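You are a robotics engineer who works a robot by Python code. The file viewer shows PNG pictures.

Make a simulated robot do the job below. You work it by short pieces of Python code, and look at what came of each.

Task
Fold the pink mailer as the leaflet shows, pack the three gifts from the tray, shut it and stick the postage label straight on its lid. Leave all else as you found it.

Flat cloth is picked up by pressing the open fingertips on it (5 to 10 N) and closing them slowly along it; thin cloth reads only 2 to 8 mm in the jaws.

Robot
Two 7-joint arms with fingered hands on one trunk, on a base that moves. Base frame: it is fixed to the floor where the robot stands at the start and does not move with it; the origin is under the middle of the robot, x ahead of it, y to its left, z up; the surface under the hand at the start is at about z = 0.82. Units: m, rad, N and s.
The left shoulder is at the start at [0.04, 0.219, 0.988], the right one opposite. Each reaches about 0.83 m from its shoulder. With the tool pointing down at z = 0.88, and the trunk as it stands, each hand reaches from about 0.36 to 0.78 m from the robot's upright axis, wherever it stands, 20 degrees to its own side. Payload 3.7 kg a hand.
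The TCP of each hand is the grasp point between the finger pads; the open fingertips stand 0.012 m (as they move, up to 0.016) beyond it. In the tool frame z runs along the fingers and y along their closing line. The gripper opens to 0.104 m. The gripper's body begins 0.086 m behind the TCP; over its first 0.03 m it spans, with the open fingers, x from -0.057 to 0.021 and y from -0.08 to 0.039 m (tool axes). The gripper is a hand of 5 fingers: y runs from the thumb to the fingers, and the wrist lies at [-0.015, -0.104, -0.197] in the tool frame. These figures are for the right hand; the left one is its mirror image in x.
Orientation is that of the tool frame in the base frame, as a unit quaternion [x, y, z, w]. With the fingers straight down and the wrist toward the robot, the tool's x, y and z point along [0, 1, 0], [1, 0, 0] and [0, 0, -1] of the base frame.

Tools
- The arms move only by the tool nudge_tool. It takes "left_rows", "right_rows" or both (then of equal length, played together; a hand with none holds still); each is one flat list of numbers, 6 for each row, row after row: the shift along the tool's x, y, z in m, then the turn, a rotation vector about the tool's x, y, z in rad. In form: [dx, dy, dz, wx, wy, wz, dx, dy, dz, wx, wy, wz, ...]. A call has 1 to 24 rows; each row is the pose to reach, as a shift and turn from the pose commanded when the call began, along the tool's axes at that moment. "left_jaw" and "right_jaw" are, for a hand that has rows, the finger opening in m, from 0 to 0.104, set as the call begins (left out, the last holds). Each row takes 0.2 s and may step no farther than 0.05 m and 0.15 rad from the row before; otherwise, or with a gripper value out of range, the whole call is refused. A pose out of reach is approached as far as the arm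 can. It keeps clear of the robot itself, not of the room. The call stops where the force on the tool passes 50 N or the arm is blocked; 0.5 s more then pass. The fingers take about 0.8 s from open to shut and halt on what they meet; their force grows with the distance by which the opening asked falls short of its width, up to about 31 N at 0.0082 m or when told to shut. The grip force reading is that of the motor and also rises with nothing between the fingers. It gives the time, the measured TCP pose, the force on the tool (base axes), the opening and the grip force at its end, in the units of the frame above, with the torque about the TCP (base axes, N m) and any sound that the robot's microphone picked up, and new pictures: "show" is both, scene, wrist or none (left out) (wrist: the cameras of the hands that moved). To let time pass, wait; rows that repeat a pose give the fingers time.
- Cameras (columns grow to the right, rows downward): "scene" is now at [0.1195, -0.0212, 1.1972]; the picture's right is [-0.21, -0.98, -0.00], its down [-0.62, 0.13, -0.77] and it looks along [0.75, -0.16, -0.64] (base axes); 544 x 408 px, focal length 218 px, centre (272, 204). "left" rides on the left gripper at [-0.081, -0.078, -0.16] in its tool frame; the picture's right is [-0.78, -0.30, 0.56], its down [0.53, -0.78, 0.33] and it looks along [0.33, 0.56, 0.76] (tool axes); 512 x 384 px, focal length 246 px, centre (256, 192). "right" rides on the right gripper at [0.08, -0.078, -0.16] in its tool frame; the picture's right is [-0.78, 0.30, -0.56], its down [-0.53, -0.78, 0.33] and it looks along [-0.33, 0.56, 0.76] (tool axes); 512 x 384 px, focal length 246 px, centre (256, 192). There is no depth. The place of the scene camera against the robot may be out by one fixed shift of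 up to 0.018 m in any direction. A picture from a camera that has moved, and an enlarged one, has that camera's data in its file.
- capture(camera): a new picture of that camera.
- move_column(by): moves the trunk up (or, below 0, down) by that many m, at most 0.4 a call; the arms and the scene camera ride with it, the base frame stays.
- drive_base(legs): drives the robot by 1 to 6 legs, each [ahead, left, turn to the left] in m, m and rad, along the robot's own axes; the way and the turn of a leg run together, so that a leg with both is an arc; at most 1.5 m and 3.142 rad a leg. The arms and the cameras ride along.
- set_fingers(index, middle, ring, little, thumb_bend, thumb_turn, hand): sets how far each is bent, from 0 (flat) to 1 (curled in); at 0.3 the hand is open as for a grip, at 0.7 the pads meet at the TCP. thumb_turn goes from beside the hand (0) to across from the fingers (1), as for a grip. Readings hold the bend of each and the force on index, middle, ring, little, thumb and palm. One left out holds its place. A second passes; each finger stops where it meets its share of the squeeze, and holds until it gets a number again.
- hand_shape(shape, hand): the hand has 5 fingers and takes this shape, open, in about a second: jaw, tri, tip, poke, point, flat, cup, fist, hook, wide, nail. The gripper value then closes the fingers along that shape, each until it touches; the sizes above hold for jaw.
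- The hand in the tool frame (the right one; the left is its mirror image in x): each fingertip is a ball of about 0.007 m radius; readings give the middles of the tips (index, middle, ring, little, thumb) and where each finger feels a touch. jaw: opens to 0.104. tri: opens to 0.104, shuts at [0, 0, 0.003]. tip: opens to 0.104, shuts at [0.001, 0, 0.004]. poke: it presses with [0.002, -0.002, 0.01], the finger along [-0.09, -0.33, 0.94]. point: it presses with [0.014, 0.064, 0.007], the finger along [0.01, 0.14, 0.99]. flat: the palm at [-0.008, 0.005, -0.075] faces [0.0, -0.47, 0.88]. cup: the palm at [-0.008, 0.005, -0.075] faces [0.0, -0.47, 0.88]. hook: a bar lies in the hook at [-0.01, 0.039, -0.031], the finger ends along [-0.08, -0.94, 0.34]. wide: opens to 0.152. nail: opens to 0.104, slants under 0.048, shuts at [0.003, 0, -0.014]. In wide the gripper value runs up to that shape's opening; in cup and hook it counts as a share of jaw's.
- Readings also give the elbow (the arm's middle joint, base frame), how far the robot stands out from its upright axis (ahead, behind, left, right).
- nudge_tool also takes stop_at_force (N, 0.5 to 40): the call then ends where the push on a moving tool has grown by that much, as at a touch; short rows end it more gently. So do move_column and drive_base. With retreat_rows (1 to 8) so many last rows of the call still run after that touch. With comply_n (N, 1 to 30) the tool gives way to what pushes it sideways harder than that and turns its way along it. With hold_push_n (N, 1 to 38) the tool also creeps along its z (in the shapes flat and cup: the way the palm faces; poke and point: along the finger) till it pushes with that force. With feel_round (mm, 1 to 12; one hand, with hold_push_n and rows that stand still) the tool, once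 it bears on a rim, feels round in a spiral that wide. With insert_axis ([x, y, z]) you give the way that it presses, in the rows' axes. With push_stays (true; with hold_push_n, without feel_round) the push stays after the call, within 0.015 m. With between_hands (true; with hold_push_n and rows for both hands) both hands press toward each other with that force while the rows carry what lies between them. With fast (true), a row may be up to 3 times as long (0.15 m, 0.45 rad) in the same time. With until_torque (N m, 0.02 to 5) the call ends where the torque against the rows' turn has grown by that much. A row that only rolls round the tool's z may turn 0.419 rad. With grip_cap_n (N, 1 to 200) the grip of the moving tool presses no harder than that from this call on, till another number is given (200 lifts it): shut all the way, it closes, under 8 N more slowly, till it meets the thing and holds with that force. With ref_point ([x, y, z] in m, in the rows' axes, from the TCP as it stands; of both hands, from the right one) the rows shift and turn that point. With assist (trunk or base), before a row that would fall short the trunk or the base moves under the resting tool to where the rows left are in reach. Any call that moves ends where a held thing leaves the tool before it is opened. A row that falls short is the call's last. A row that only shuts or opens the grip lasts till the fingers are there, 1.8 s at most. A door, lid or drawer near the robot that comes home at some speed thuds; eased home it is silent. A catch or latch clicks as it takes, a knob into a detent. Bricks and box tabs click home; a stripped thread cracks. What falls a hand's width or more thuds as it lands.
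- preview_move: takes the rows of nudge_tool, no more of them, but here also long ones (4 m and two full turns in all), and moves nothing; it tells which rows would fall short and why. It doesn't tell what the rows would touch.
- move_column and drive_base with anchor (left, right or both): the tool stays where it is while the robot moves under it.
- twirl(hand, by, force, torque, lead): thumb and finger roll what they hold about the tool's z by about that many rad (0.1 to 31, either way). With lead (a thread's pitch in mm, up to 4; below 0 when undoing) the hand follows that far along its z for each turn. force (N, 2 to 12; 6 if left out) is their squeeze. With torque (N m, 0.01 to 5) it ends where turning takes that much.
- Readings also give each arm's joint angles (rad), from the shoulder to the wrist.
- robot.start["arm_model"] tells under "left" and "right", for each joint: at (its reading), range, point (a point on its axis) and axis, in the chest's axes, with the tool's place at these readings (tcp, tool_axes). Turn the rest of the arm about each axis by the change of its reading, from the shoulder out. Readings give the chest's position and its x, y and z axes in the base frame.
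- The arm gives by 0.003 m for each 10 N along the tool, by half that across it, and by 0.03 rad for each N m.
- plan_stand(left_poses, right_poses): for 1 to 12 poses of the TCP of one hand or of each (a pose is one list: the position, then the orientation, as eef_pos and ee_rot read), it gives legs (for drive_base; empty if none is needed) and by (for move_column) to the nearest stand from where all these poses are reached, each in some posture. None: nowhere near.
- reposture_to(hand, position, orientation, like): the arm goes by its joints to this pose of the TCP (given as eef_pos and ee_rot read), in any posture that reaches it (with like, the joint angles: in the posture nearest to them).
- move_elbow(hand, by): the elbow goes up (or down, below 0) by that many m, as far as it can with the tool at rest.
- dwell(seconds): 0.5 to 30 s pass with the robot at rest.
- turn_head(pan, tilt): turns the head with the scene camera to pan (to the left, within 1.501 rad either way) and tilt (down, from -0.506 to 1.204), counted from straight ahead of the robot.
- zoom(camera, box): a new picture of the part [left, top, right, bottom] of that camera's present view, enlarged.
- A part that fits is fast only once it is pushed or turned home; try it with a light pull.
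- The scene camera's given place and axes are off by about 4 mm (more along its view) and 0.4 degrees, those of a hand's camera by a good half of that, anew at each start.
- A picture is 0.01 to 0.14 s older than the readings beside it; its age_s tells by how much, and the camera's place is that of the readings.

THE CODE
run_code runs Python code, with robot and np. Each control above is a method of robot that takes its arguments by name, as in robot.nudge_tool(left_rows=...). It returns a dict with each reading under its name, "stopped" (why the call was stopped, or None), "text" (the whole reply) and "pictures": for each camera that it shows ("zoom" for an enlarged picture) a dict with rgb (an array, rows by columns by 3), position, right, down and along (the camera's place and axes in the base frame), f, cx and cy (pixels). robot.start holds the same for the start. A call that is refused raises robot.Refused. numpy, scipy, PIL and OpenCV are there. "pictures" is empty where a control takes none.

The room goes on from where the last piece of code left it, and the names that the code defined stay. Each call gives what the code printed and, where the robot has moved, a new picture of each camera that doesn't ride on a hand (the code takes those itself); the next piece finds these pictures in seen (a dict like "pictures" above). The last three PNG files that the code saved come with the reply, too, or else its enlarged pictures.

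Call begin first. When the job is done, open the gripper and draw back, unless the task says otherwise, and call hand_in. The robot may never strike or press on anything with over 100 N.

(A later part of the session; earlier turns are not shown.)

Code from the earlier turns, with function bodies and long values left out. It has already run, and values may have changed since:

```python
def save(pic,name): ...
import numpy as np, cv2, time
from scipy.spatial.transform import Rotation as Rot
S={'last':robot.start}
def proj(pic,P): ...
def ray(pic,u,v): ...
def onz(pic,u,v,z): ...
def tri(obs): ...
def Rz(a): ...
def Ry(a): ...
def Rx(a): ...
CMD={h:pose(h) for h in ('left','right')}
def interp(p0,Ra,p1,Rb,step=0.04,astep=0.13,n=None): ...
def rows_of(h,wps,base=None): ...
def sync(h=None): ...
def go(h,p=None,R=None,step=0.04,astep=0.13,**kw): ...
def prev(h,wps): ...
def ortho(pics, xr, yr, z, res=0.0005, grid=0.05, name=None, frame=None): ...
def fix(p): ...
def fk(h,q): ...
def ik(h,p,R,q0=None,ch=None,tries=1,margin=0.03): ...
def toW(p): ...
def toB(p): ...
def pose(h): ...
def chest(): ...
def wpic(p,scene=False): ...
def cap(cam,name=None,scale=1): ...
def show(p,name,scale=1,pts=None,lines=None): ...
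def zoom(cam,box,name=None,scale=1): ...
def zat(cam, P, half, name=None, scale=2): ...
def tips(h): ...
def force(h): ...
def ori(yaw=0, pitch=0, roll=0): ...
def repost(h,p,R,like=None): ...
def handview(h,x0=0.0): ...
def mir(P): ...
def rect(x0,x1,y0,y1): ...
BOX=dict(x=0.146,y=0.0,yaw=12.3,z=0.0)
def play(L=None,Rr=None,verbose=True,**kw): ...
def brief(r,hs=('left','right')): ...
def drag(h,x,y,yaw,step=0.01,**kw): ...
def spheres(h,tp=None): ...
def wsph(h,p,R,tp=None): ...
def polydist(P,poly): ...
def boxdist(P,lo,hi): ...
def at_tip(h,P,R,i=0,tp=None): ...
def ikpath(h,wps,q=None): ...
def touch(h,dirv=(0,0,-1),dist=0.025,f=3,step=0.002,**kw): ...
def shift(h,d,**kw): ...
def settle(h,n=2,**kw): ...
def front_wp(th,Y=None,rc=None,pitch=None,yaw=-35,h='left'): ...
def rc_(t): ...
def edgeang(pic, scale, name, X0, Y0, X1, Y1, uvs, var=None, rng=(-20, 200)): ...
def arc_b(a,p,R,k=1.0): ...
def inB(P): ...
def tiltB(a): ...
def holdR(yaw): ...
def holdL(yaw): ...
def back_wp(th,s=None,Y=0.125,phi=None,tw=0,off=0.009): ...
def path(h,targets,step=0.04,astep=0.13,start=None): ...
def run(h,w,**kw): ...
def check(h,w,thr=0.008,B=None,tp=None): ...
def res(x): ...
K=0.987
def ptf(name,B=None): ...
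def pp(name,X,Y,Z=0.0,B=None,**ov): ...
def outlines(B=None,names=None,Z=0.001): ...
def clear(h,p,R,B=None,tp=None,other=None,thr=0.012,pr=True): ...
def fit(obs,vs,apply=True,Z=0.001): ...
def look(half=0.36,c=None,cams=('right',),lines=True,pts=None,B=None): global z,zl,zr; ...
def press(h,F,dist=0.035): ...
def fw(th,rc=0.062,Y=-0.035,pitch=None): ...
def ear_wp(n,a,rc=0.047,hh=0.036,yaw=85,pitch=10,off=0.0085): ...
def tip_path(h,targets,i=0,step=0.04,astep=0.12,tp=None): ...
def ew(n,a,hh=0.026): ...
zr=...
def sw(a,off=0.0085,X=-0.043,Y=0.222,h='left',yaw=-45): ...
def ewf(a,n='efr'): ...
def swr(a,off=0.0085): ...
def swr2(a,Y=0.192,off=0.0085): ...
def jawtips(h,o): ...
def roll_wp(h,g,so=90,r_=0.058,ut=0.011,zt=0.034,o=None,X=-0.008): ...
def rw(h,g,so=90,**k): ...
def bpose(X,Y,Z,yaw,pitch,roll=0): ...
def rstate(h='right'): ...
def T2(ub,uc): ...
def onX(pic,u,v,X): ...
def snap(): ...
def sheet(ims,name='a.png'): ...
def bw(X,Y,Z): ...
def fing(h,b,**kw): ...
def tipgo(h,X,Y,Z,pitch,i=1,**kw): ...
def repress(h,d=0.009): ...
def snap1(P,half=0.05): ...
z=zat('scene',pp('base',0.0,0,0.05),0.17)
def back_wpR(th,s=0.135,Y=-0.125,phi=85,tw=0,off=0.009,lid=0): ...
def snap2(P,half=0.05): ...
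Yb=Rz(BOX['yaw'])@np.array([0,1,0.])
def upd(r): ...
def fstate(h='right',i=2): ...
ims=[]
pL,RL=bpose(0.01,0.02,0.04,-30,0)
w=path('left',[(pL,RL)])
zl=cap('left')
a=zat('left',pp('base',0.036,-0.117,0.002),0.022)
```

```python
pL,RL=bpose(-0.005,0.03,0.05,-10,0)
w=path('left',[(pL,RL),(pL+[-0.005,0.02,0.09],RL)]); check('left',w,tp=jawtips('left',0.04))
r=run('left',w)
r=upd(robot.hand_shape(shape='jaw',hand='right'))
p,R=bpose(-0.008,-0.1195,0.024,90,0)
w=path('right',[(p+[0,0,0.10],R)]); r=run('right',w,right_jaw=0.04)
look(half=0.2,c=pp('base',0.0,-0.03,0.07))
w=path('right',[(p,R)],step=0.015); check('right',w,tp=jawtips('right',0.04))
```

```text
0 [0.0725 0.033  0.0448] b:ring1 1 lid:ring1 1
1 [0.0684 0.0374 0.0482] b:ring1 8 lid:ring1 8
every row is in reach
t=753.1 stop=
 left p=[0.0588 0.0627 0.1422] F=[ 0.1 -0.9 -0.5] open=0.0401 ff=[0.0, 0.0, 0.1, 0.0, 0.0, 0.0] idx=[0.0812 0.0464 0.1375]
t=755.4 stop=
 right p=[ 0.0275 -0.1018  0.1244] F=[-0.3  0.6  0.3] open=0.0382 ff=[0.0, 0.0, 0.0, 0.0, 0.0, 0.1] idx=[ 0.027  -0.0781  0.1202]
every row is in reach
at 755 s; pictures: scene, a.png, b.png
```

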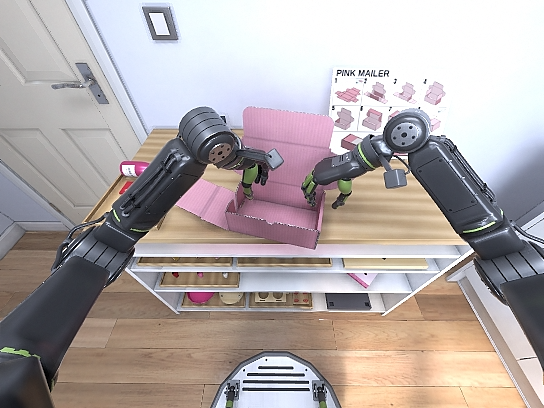

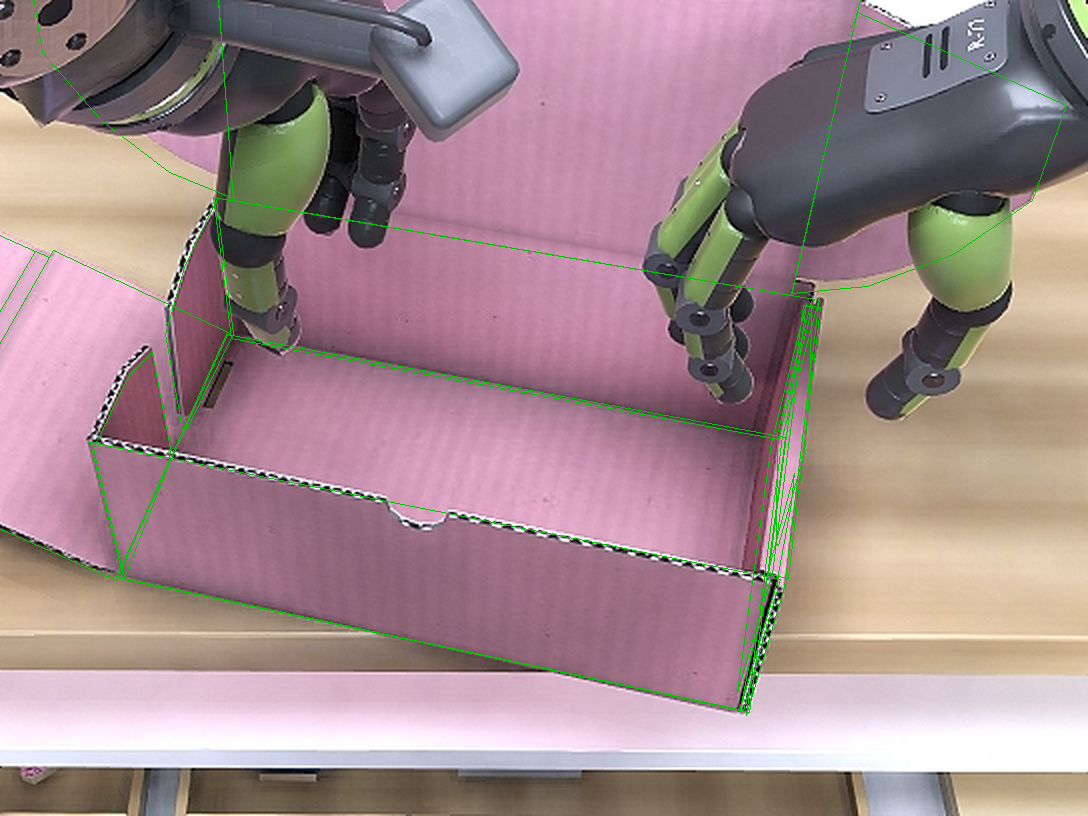

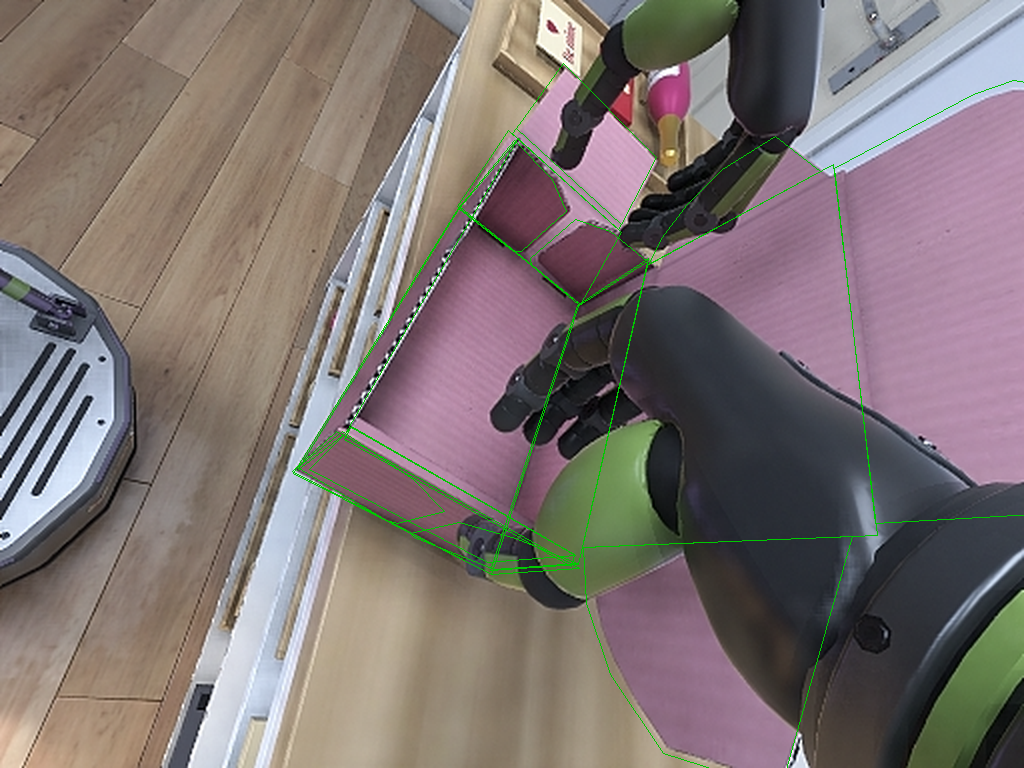

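```python
r=run('right',w,right_jaw=0.03)
r=settle('right',4,right_jaw=0.0,grip_cap_n=200); rstate()
print([l for l in r['text'].split('\n') if not l.startswith(('left_','right_'))])
r=settle('right',2,right_jaw=0.0,grip_cap_n=15,verbose=False); rstate()
def move_box(h,x,y,yaw,lift=0.0,step=0.01,**kw):
    p,R=CMD[h]; c=np.array([BOX['x'],BOX['y'],0]); n=max(3,int(max(np.hypot(x-c[0],y-c[1])/step,abs(yaw-BOX['yaw'])/2.5))+1); w=[]
    for s in np.arange(1,n+1)/n:
        Q=Rz((yaw-BOX['yaw'])*s); w.append((Q@(p-c)+c+s*(np.array([x,y,0])-c)+[0,0,lift],Q@R))
    r=run(h,w,**kw)
    if not r['bad']: BOX.update(x=x,y=y,yaw=yaw)
    return r
r=move_box('right',0.082,-0.015,0.0)
look(half=0.25,c=pp('base',0.0,0.03,0.07))
```

```text
t=757.9 stop=
 right p=[ 0.0268 -0.1007  0.0247] F=[ 0.4  0.3 -0.1] open=0.0286 ff=[0.1, 0.1, 0.0, 0.1, 0.0, 0.1] idx=[ 0.0265 -0.0774  0.0203]
t=759.9 stop=
 right p=[ 0.0263 -0.0999  0.0253] F=[ 0.2 -0.2  1.9] open=0.0000 ff=[19.2, 6.6, 3.8, 0.5, 30.0, 0.0] idx=[ 0.021  -0.0924  0.0202]
  open 0.0000 F [ 0.2 -0.2  1.9] ff [19.2, 6.6, 3.8, 0.5, 30.0, 0.0] mid [ 0.0004 -0.1101  0.0206] thumb [-0.0105 -0.1285  0.0213] L [-0.3  0.8 -0.2]
['t: 759.9', "right joints allow a turn about the tool's z of: [1.745, -2.618]", 'trunk travel left (down, up): [-0.383, 0.088]', 'robot x, y, heading: [-0.0941, -0.3021, 0.163]', 'stands out: [0.567, 0.354, 0.394, 0.466]', 'chest position: [-0.0935, -0.3053, 1.146]', 'chest axes: [[0.9867, 0.1625, -0.0023], [-0.1625, 0.9867, 0.0004], [0.0023, 0.0, 1.0]]', 'head pan, tilt: [0.0, 0.85]']
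  open 0.0012 F [ 0.2 -0.1  0.6] ff [13.1, 4.4, 1.8, 0.2, 18.0, 0.0] mid [ 0.0013 -0.1112  0.0202] thumb [-0.01   -0.1288  0.0208] L [0.9 0.3 0.4]
t=762.4 stop=
 right p=[ 0.0741 -0.1332  0.0248] F=[0.  0.2 0. ] open=0.0017 ff=[10.1, 3.2, 1.3, 0.8, 15.0, 0.1] idx=[ 0.0701 -0.1261  0.0196]
at 762 s; pictures: scene, a.png, b.png
```

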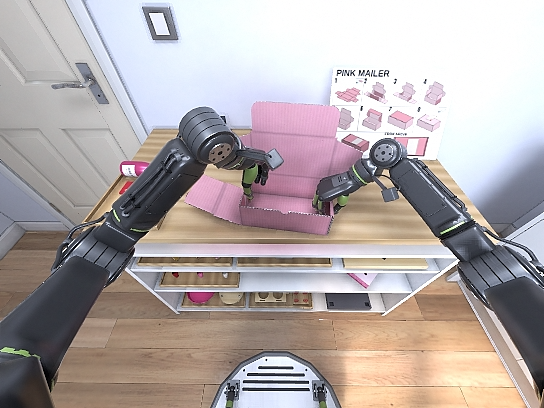

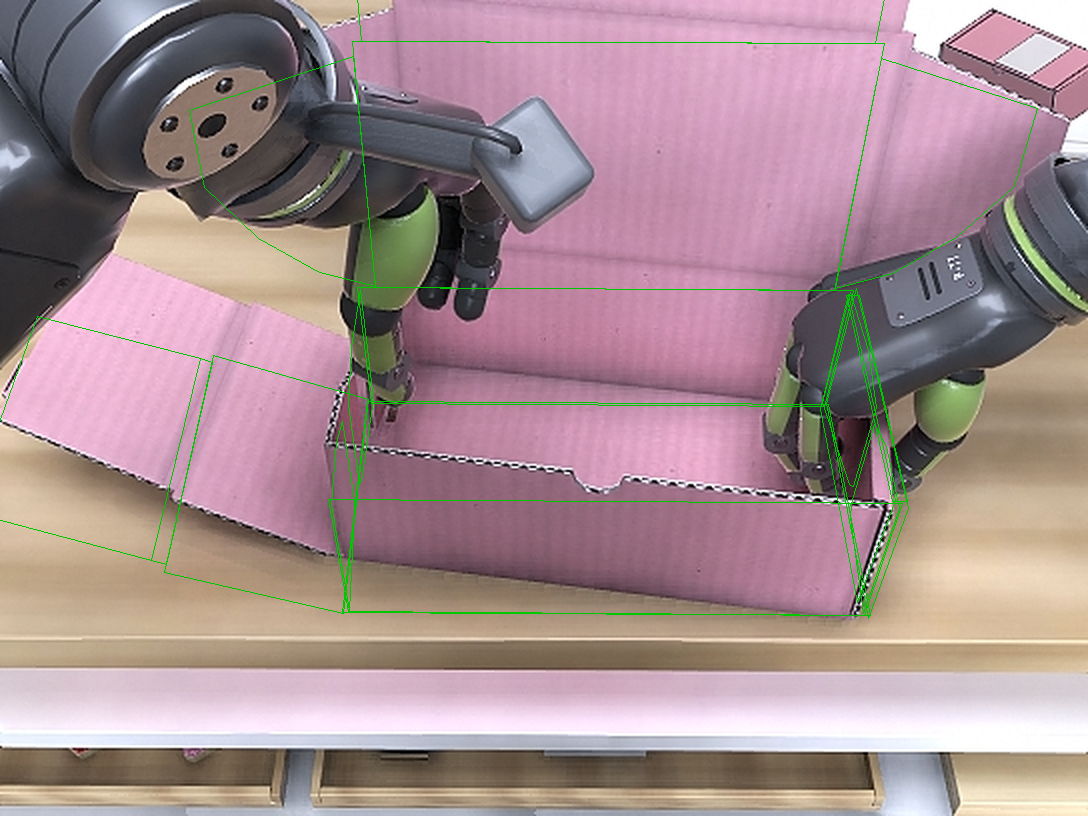

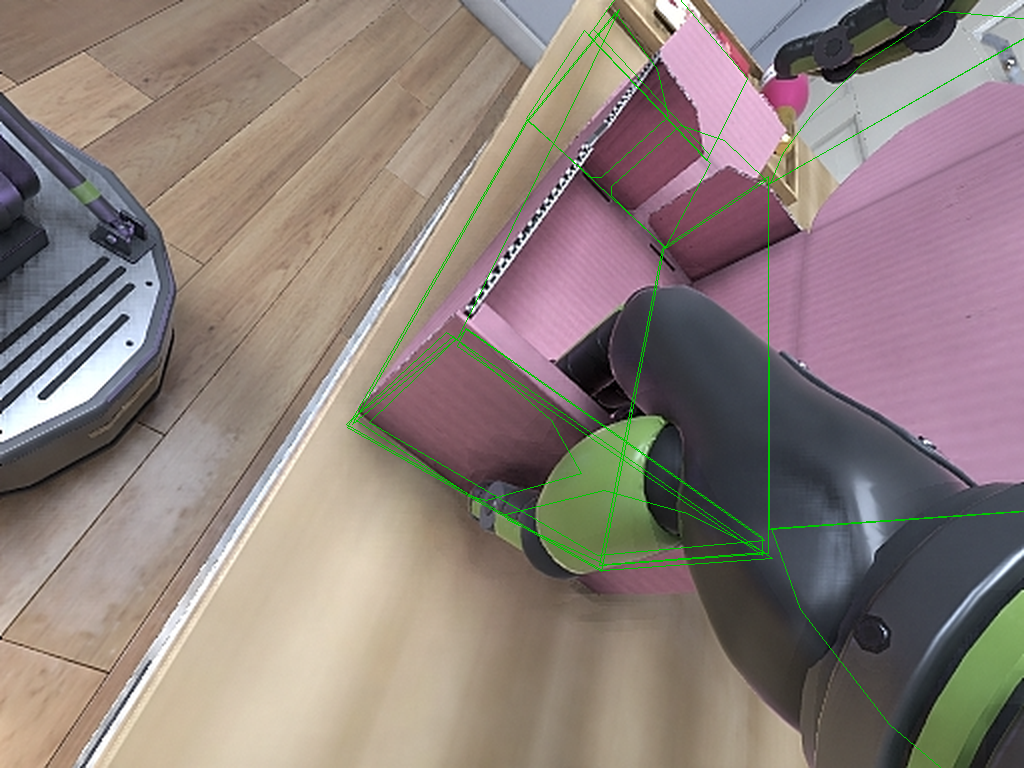

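```python
fit([(z,2,'base',-0.0685,-0.1245,856,618),(z,2,'base',-0.0685,0.1245,338,557),(z,2,'f',-0.151,-0.122,884,505),(z,2,'f',-0.151,0.122,328,443),(z,2,'f',-0.151,0,600,474),(zr,2,'base',-0.0685,-0.1245,358,410)],['x','y','yaw','f'],Z=0)
r=move_box('right',0.082,-0.012,3.0)
look(half=0.25,c=pp('base',0.0,0.03,0.07))
```

```text
{'x': 0.0984, 'y': -0.0177, 'yaw': -7.643, 'f': 90.6817} res mm [0.8 0.3 0.8 1.3 0.3 1.3]
t=763.8 stop=
 right p=[ 0.079  -0.1289  0.0249] F=[0.  0.1 1.7] open=0.0008 ff=[10.9, 2.2, 2.1, 2.1, 17.1, 0.0] idx=[ 0.0701 -0.1247  0.0207]
at 764 s; pictures: scene, a.png, b.png
```

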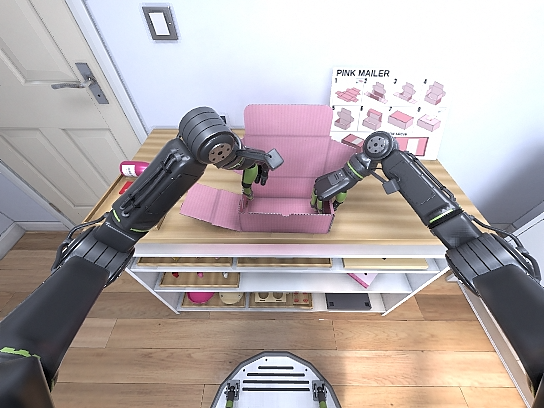

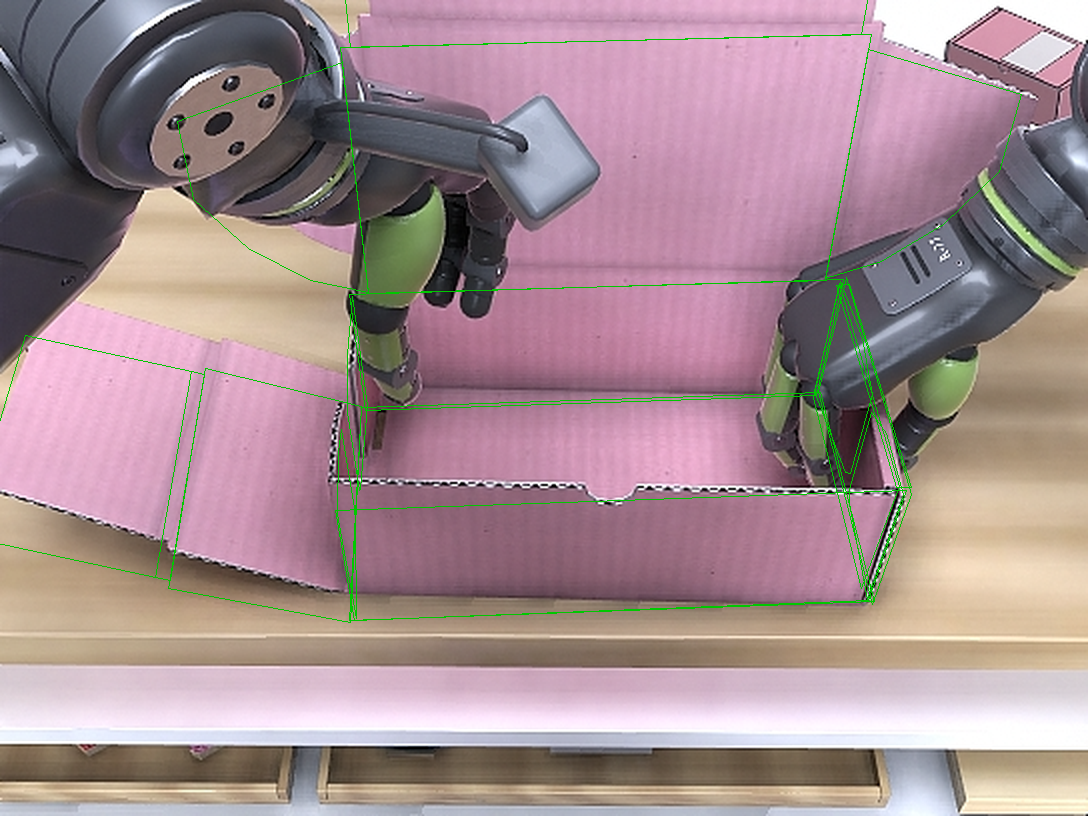

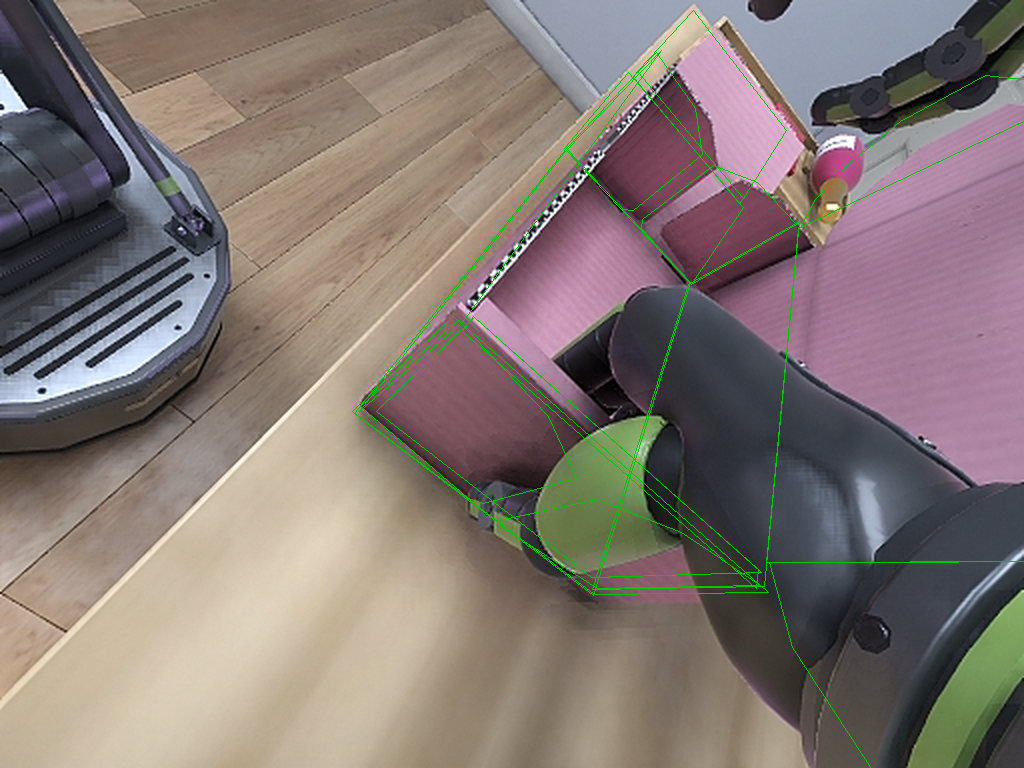

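```python
r=settle('right',3,right_jaw=0.03,verbose=False); sync('right')
r=shift('right',[0,0,0.10],step=0.02)
import linecache
ks=sorted([k for k in linecache.cache if k.startswith('code')],key=lambda k:int(k[4:]))
print(ks[-1],len(ks))
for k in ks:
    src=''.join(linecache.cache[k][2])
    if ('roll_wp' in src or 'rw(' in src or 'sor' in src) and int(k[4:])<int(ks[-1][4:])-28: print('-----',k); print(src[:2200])
look(half=0.25,c=pp('base',0.0,0.03,0.07),lines=False)
```

```text
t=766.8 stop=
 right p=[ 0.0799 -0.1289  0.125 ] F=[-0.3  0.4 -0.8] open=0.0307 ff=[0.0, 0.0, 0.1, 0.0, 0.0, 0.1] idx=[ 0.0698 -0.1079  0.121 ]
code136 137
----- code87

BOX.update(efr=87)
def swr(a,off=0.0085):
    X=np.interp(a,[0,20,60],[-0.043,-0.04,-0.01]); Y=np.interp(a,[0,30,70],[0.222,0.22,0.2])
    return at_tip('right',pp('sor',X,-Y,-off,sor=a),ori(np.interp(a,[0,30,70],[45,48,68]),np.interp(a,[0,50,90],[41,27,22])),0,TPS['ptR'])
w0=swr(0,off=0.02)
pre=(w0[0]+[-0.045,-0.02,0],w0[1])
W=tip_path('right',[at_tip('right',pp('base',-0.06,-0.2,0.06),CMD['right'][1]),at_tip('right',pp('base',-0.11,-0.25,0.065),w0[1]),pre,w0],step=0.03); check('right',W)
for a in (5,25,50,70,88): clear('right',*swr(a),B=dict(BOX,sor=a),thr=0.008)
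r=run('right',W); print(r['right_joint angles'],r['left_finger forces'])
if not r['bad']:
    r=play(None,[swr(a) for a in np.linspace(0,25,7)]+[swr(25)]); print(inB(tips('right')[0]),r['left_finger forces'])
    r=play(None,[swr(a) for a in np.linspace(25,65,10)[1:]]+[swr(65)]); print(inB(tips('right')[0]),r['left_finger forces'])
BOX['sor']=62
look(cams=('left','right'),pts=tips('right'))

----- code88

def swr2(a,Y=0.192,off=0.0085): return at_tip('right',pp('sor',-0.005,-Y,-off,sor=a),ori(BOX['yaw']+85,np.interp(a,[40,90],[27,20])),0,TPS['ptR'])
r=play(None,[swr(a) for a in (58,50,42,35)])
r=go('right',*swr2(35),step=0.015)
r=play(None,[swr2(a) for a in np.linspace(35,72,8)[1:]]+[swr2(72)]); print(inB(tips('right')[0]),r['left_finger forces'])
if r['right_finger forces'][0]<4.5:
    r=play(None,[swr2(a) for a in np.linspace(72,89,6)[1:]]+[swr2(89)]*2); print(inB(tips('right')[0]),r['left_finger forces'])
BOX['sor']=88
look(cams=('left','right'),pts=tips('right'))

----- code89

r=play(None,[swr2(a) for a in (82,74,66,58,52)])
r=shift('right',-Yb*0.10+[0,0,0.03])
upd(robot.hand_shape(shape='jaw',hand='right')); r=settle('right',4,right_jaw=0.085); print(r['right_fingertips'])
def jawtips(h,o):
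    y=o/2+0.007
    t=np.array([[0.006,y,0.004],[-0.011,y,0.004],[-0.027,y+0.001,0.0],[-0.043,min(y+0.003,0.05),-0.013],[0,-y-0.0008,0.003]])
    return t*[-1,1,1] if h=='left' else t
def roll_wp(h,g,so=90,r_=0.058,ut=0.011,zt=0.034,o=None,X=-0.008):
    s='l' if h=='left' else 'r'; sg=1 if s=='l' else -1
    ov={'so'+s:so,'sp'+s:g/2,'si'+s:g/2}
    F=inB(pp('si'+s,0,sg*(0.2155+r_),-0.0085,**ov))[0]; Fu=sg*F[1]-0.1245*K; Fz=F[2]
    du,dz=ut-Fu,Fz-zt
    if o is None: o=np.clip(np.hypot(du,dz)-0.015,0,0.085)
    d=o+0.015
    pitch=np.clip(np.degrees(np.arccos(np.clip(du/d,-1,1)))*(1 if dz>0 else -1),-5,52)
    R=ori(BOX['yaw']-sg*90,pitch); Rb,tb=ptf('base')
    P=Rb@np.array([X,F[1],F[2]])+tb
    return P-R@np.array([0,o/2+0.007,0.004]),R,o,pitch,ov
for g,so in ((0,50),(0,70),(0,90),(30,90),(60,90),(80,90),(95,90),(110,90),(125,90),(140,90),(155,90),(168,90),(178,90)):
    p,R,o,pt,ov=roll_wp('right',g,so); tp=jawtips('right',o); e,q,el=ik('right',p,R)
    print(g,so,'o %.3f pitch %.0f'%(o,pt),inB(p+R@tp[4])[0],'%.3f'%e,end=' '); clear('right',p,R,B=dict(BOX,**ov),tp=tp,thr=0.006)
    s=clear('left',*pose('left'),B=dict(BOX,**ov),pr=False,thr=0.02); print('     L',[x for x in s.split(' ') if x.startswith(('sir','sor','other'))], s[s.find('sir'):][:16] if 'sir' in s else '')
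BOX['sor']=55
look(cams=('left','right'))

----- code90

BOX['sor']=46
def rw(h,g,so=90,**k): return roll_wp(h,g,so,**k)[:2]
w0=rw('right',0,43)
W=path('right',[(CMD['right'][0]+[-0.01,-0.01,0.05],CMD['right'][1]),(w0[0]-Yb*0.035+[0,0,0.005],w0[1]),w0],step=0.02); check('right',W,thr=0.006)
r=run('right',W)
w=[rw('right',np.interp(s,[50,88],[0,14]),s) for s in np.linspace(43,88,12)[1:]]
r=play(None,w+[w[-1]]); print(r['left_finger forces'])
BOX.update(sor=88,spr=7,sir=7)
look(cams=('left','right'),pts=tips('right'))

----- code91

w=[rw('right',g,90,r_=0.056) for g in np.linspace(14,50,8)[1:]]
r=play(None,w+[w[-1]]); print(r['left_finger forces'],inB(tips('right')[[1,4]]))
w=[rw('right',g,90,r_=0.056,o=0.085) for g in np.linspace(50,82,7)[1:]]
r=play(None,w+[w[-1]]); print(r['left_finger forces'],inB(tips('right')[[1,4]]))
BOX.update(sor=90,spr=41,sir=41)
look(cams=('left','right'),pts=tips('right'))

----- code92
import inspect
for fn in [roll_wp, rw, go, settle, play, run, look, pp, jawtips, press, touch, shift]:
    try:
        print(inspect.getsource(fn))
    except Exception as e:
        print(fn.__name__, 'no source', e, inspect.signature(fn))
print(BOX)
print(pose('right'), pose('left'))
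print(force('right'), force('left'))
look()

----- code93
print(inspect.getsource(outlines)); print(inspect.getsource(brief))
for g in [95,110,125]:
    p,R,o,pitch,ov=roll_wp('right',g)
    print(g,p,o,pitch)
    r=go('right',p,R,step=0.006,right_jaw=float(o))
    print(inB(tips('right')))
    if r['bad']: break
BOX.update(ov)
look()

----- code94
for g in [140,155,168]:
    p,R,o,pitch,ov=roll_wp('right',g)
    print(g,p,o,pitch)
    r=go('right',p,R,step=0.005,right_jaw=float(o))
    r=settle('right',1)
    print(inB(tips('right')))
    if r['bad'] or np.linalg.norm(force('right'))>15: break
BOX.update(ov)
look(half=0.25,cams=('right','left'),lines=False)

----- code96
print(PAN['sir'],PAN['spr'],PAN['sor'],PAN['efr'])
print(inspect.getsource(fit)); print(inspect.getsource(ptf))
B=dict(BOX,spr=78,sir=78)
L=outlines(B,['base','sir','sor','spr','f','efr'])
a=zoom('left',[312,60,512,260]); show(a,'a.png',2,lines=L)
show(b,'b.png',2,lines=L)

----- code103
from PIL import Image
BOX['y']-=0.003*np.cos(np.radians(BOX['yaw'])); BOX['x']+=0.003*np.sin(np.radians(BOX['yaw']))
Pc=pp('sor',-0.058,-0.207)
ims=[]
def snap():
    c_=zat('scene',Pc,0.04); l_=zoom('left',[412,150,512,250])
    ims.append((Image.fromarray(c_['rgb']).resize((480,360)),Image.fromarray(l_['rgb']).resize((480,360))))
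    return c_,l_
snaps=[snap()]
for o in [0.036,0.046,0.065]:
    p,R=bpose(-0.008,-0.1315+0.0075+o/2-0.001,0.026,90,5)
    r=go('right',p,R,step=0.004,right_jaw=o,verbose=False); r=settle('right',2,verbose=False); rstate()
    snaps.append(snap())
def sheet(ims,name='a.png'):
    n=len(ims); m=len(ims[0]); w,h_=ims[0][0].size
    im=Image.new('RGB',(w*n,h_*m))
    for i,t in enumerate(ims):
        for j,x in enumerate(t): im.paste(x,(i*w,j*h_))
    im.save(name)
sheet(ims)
at 767 s; pictures: scene, a.png, b.png
```

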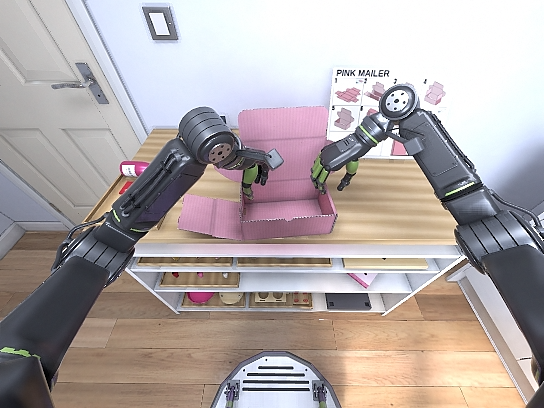

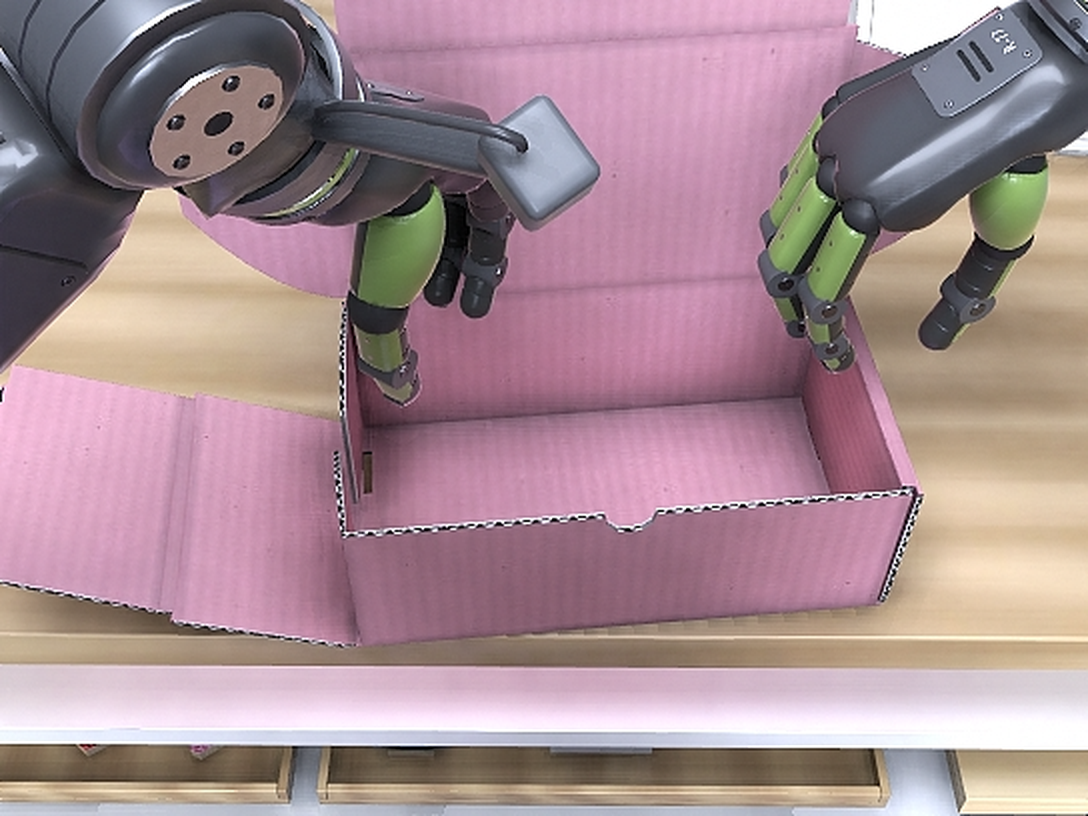

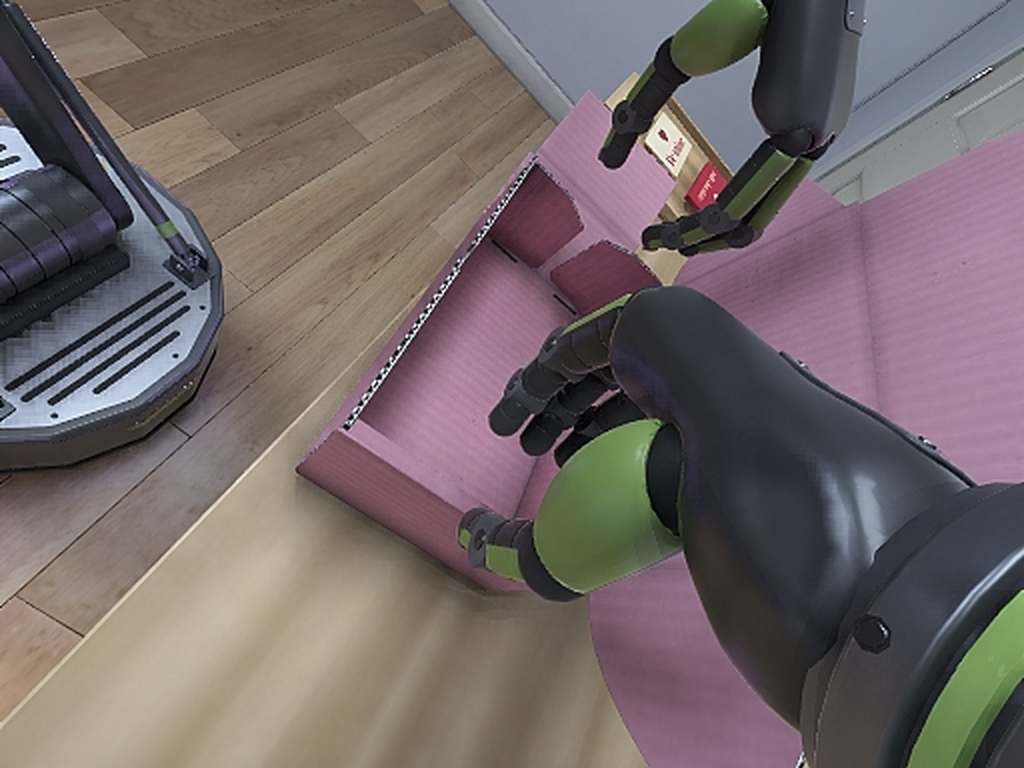

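```python
fit([(z,2,'base',-0.0685,-0.1245,882,604),(z,2,'base',-0.0685,0.1245,358,645),(z,2,'f',-0.151,-0.122,913,490),(z,2,'f',-0.151,0.122,343,535),(z,2,'f',-0.151,0,629,514),(zr,2,'base',-0.0685,-0.1245,296,470),
 (z,2,'sol',-0.0685,0.209,173,621),(z,2,'sol',0.0685,0.209,198,394),(z,2,'sil',0.0615,0.297,16,366),(zr,2,'sil',-0.0615,0.297,587,92)],['x','y','yaw','f','sol','sil'],Z=0)
Yb=Rz(BOX['yaw'])@np.array([0,1,0.]); Xb=Rz(BOX['yaw'])@np.array([1,0,0.])
def thl(a,r_=0.15,pitch=50,off=0.0095,X=-0.008,o=0.085):
    P=pp('sol',X,0.1245+r_/K,-off,sol=a); R=ori(BOX['yaw']-90,pitch)
    return at_tip('left',P,R,4,jawtips('left',o))
a0=BOX['sol']
for a in (a0-4,30,50,70,88):
    p,R=thl(a); e,q,el=ik('left',p,R); print(a,p,'%.3f'%e,np.round(q,2),end=' '); clear('left',p,R,B=dict(BOX,sol=max(a,a0),sil=0),tp=jawtips('left',0.085),other=(bw(0,-0.04,0.013),holdR(BOX['yaw'])))
w0=thl(a0-5); pre=(w0[0]+0.04*Yb+[0,0,0.005],w0[1])
W=path('left',[(bw(-0.01,0.2,0.2),ori(BOX['yaw']-60,25)),(pre[0]+[0,0,0.06],pre[1]),pre],step=0.04); print(len(W)); check('left',W,tp=jawtips('left',0.085)); print(S['last']['left_joint angles'])
```

```text
{'x': 0.0762, 'y': -0.0129, 'yaw': 5.8564, 'f': 90.7176, 'sol': 22.565, 'sil': 1.1603} res mm [0.4 0.5 1.  0.4 1.8 2.  0.3 1.4 2.4 1.2]
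18.565001389464342 [0.0441 0.2231 0.0807] 0.000 [ 0.54  0.66 -0.27  1.19  2.22 -1.51 -1.49] sil:thumb2 3
30 [0.0452 0.2126 0.1087] 0.000 [ 0.55  0.67 -0.25  1.27  2.21 -1.48 -1.4 ] sil:thumb2 -4
50 [0.0483 0.1818 0.1508] 0.000 [ 0.59  0.65 -0.25  1.4   2.17 -1.41 -1.26] sil:thumbtip 0
70 [0.0528 0.1386 0.1797] 0.000 [ 0.64  0.59 -0.28  1.49  2.11 -1.32 -1.14] sil:thumbtip 0
88 [0.0574 0.0933 0.1915] 0.000 [ 0.69  0.53 -0.34  1.53  2.04 -1.24 -1.07] sil:thumbtip 0
14
every row is in reach
[0.972, 0.372, -0.761, 1.922, 0.705, -1.707, 0.578]
at 767 s; pictures: scene
```

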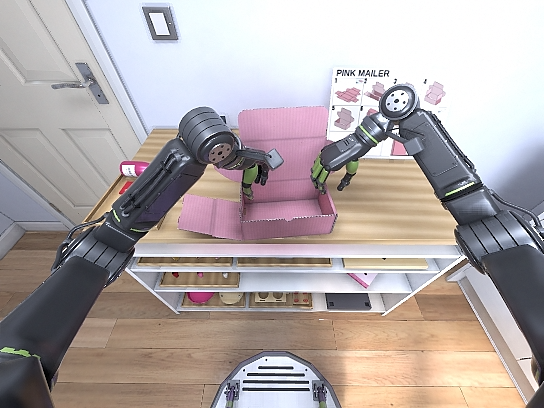

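```python
r=run('left',W,left_jaw=0.085,grip_cap_n=20); print(r['left_joint angles'])
RH=holdR(BOX['yaw'])
W2=path('right',[(bw(-0.01,-0.07,0.135),ori(BOX['yaw']+40,0)),(bw(-0.005,-0.035,0.13),RH),(bw(0.0,-0.035,0.03),RH)],step=0.03); check('right',W2,tp=jawtips('right',0.06))
```

```text
t=770.4 stop=
 left p=[0.0402 0.2643 0.0819] F=[0.5 0.3 0. ] open=0.0850 ff=[0.0, 0.0, 0.0, 0.0, 0.0, 0.0] idx=[0.0379 0.2293 0.1169]
[0.534, 0.613, -0.059, 1.115, 2.089, -1.695, -1.457]
16 [ 0.0786 -0.0478  0.0565] lid:middle1 7
17 [ 0.0798 -0.0477  0.0315] f:thumb1 2 b:middle1 5
every row is in reach
at 770 s; pictures: scene
```

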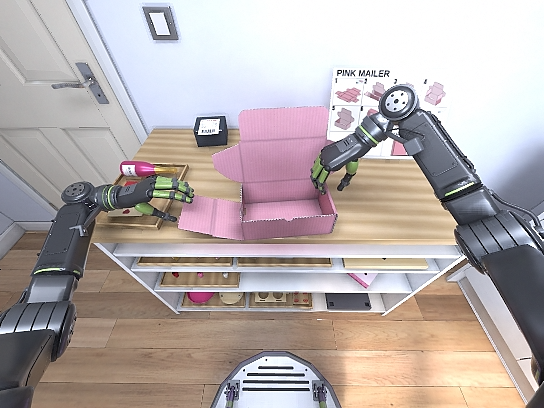

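```python
W2=path('right',[(bw(-0.01,-0.07,0.135),ori(BOX['yaw']+40,0)),(bw(-0.003,-0.035,0.13),RH),(bw(0.002,-0.035,0.05),RH)],step=0.03)
r=run('right',W2,right_jaw=0.07)
r=go('right',bw(0.002,-0.035,0.022),RH,step=0.006,stop_at_force=4); print(r.get('right_touch'))
r=press('right',18); print(r.get('right_touch'),inB(pose('right')[0]))
sync('left')
look(half=0.28,c=pp('base',0.0,0.08,0.07),cams=('left',))
```

```text
t=774.3 stop=
 right p=[ 0.0826 -0.0424  0.0511] F=[-0.6  0.6 -0.1] open=0.0709 ff=[0.1, 0.1, 0.0, 0.0, 0.1, 0.1] idx=[ 0.1235 -0.0314  0.0483]
t=776.5 stop=
 right p=[ 0.0836 -0.0452  0.0236] F=[0.2 0.7 0.3] open=0.0709 ff=[0.0, 0.0, 0.1, 0.0, 0.0, 0.1] idx=[ 0.1245 -0.0343  0.0208]
None
 ! right err 0.0274 0.009
t=780.4 stop=
 right p=[ 0.0817 -0.0463  0.0145] F=[-0.9 -0.7 16.3] open=0.0686 ff=[0.0, 1.0, 0.0, 0.0, 16.0, 0.1] idx=[ 0.1225 -0.0352  0.0115]
[None, [-0.0112, 0.0676, -0.0372], None, None, [0.0021, -0.0488, 0.0108]] [[ 0.0021 -0.0338  0.013 ]]
at 780 s; pictures: scene, a.png, c.png
```

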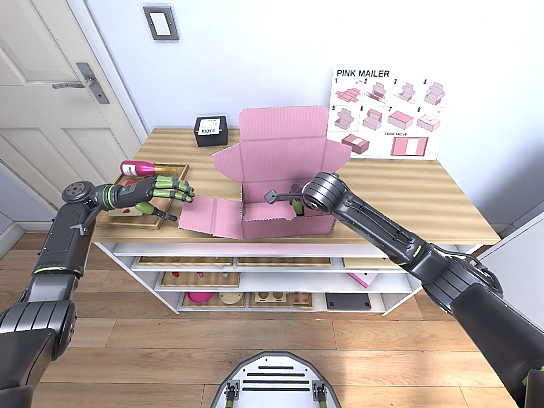

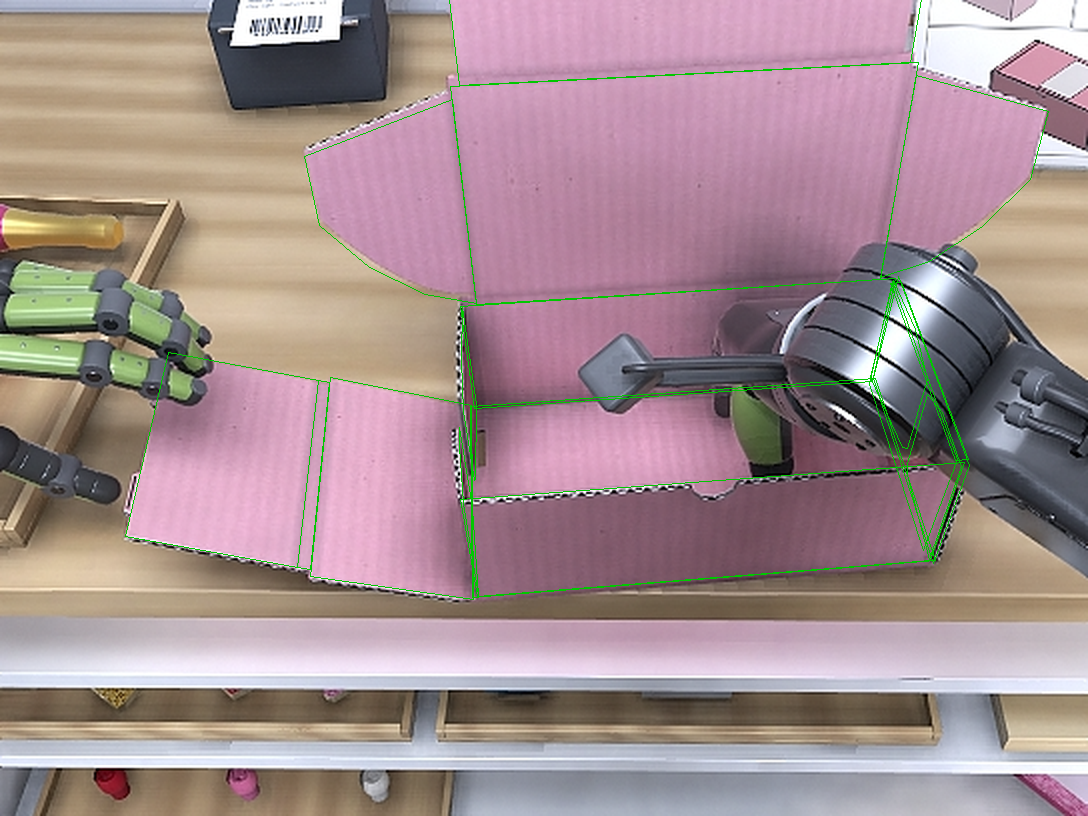

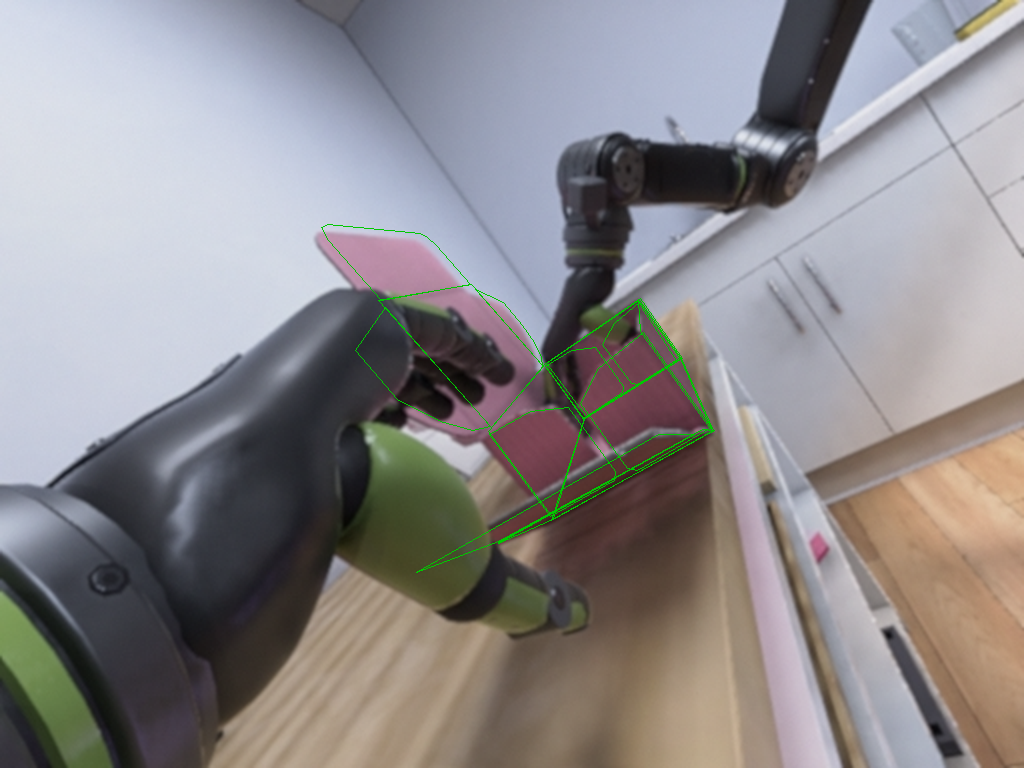

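```python
sync('right'); r=shift('right',[0,0,0.016],step=0.005,verbose=False); sync('right')
RH=ori(BOX['yaw'],-0.3,0)@Rot.from_rotvec([0,0.03,0]).as_matrix()
r=go('right',bw(-0.0025,-0.035,0.020),RH,step=0.004,verbose=False)
r=go('right',bw(-0.0025,-0.035,0.001),RH,step=0.003,verbose=False); r=settle('right',1); print(r.get('right_touch'),inB(pose('right')[0]))
```

```text
! right err 0.0124 0.016
t=785.0 stop=
 right p=[ 0.0776 -0.0476  0.0143] F=[-2.7 -2.  19.3] open=0.0682 ff=[0.0, 11.7, 0.0, 0.0, 7.8, 0.0] idx=[ 0.1185 -0.0371  0.0109]
[None, [-0.0141, 0.0408, 0.0111], None, None, [0.0022, -0.0489, 0.0103]] [[-0.0022 -0.0347  0.0128]]
at 785 s; pictures: scene
```

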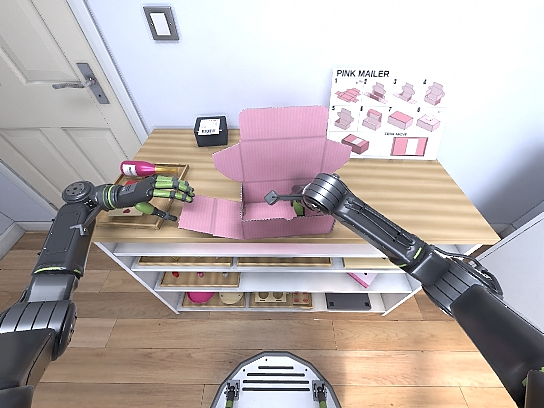

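```python
sync('left')
r=go('left',*thl(a0-5),step=0.01)
r=run('left',[thl(a) for a in np.linspace(a0-5,55,12)[1:]]+[thl(55)]); print(r['right_finger forces'],inB(tips('left'))[4])
look(half=0.28,c=pp('base',0.0,0.08,0.07),cams=('left',),B=dict(BOX,sol=53))
```

```text
t=787.2 stop=
 left p=[0.0454 0.2222 0.0756] F=[ 0.6  0.1 -0.7] open=0.0850 ff=[0.0, 0.0, 0.1, 0.1, 0.0, 0.0] idx=[0.0431 0.1872 0.1106]
t=790.2 stop=
 left p=[0.0508 0.1707 0.1578] F=[-0.8  0.2 -0.6] open=0.0826 ff=[0.0, 0.1, 0.0, 0.0, 0.6, 0.0] idx=[0.0485 0.1357 0.1927]
[0.6, 9.4, 0.0, 0.0, 8.4, 0.0] [-0.006   0.2153  0.1162]
at 790 s; pictures: scene, a.png, c.png
```

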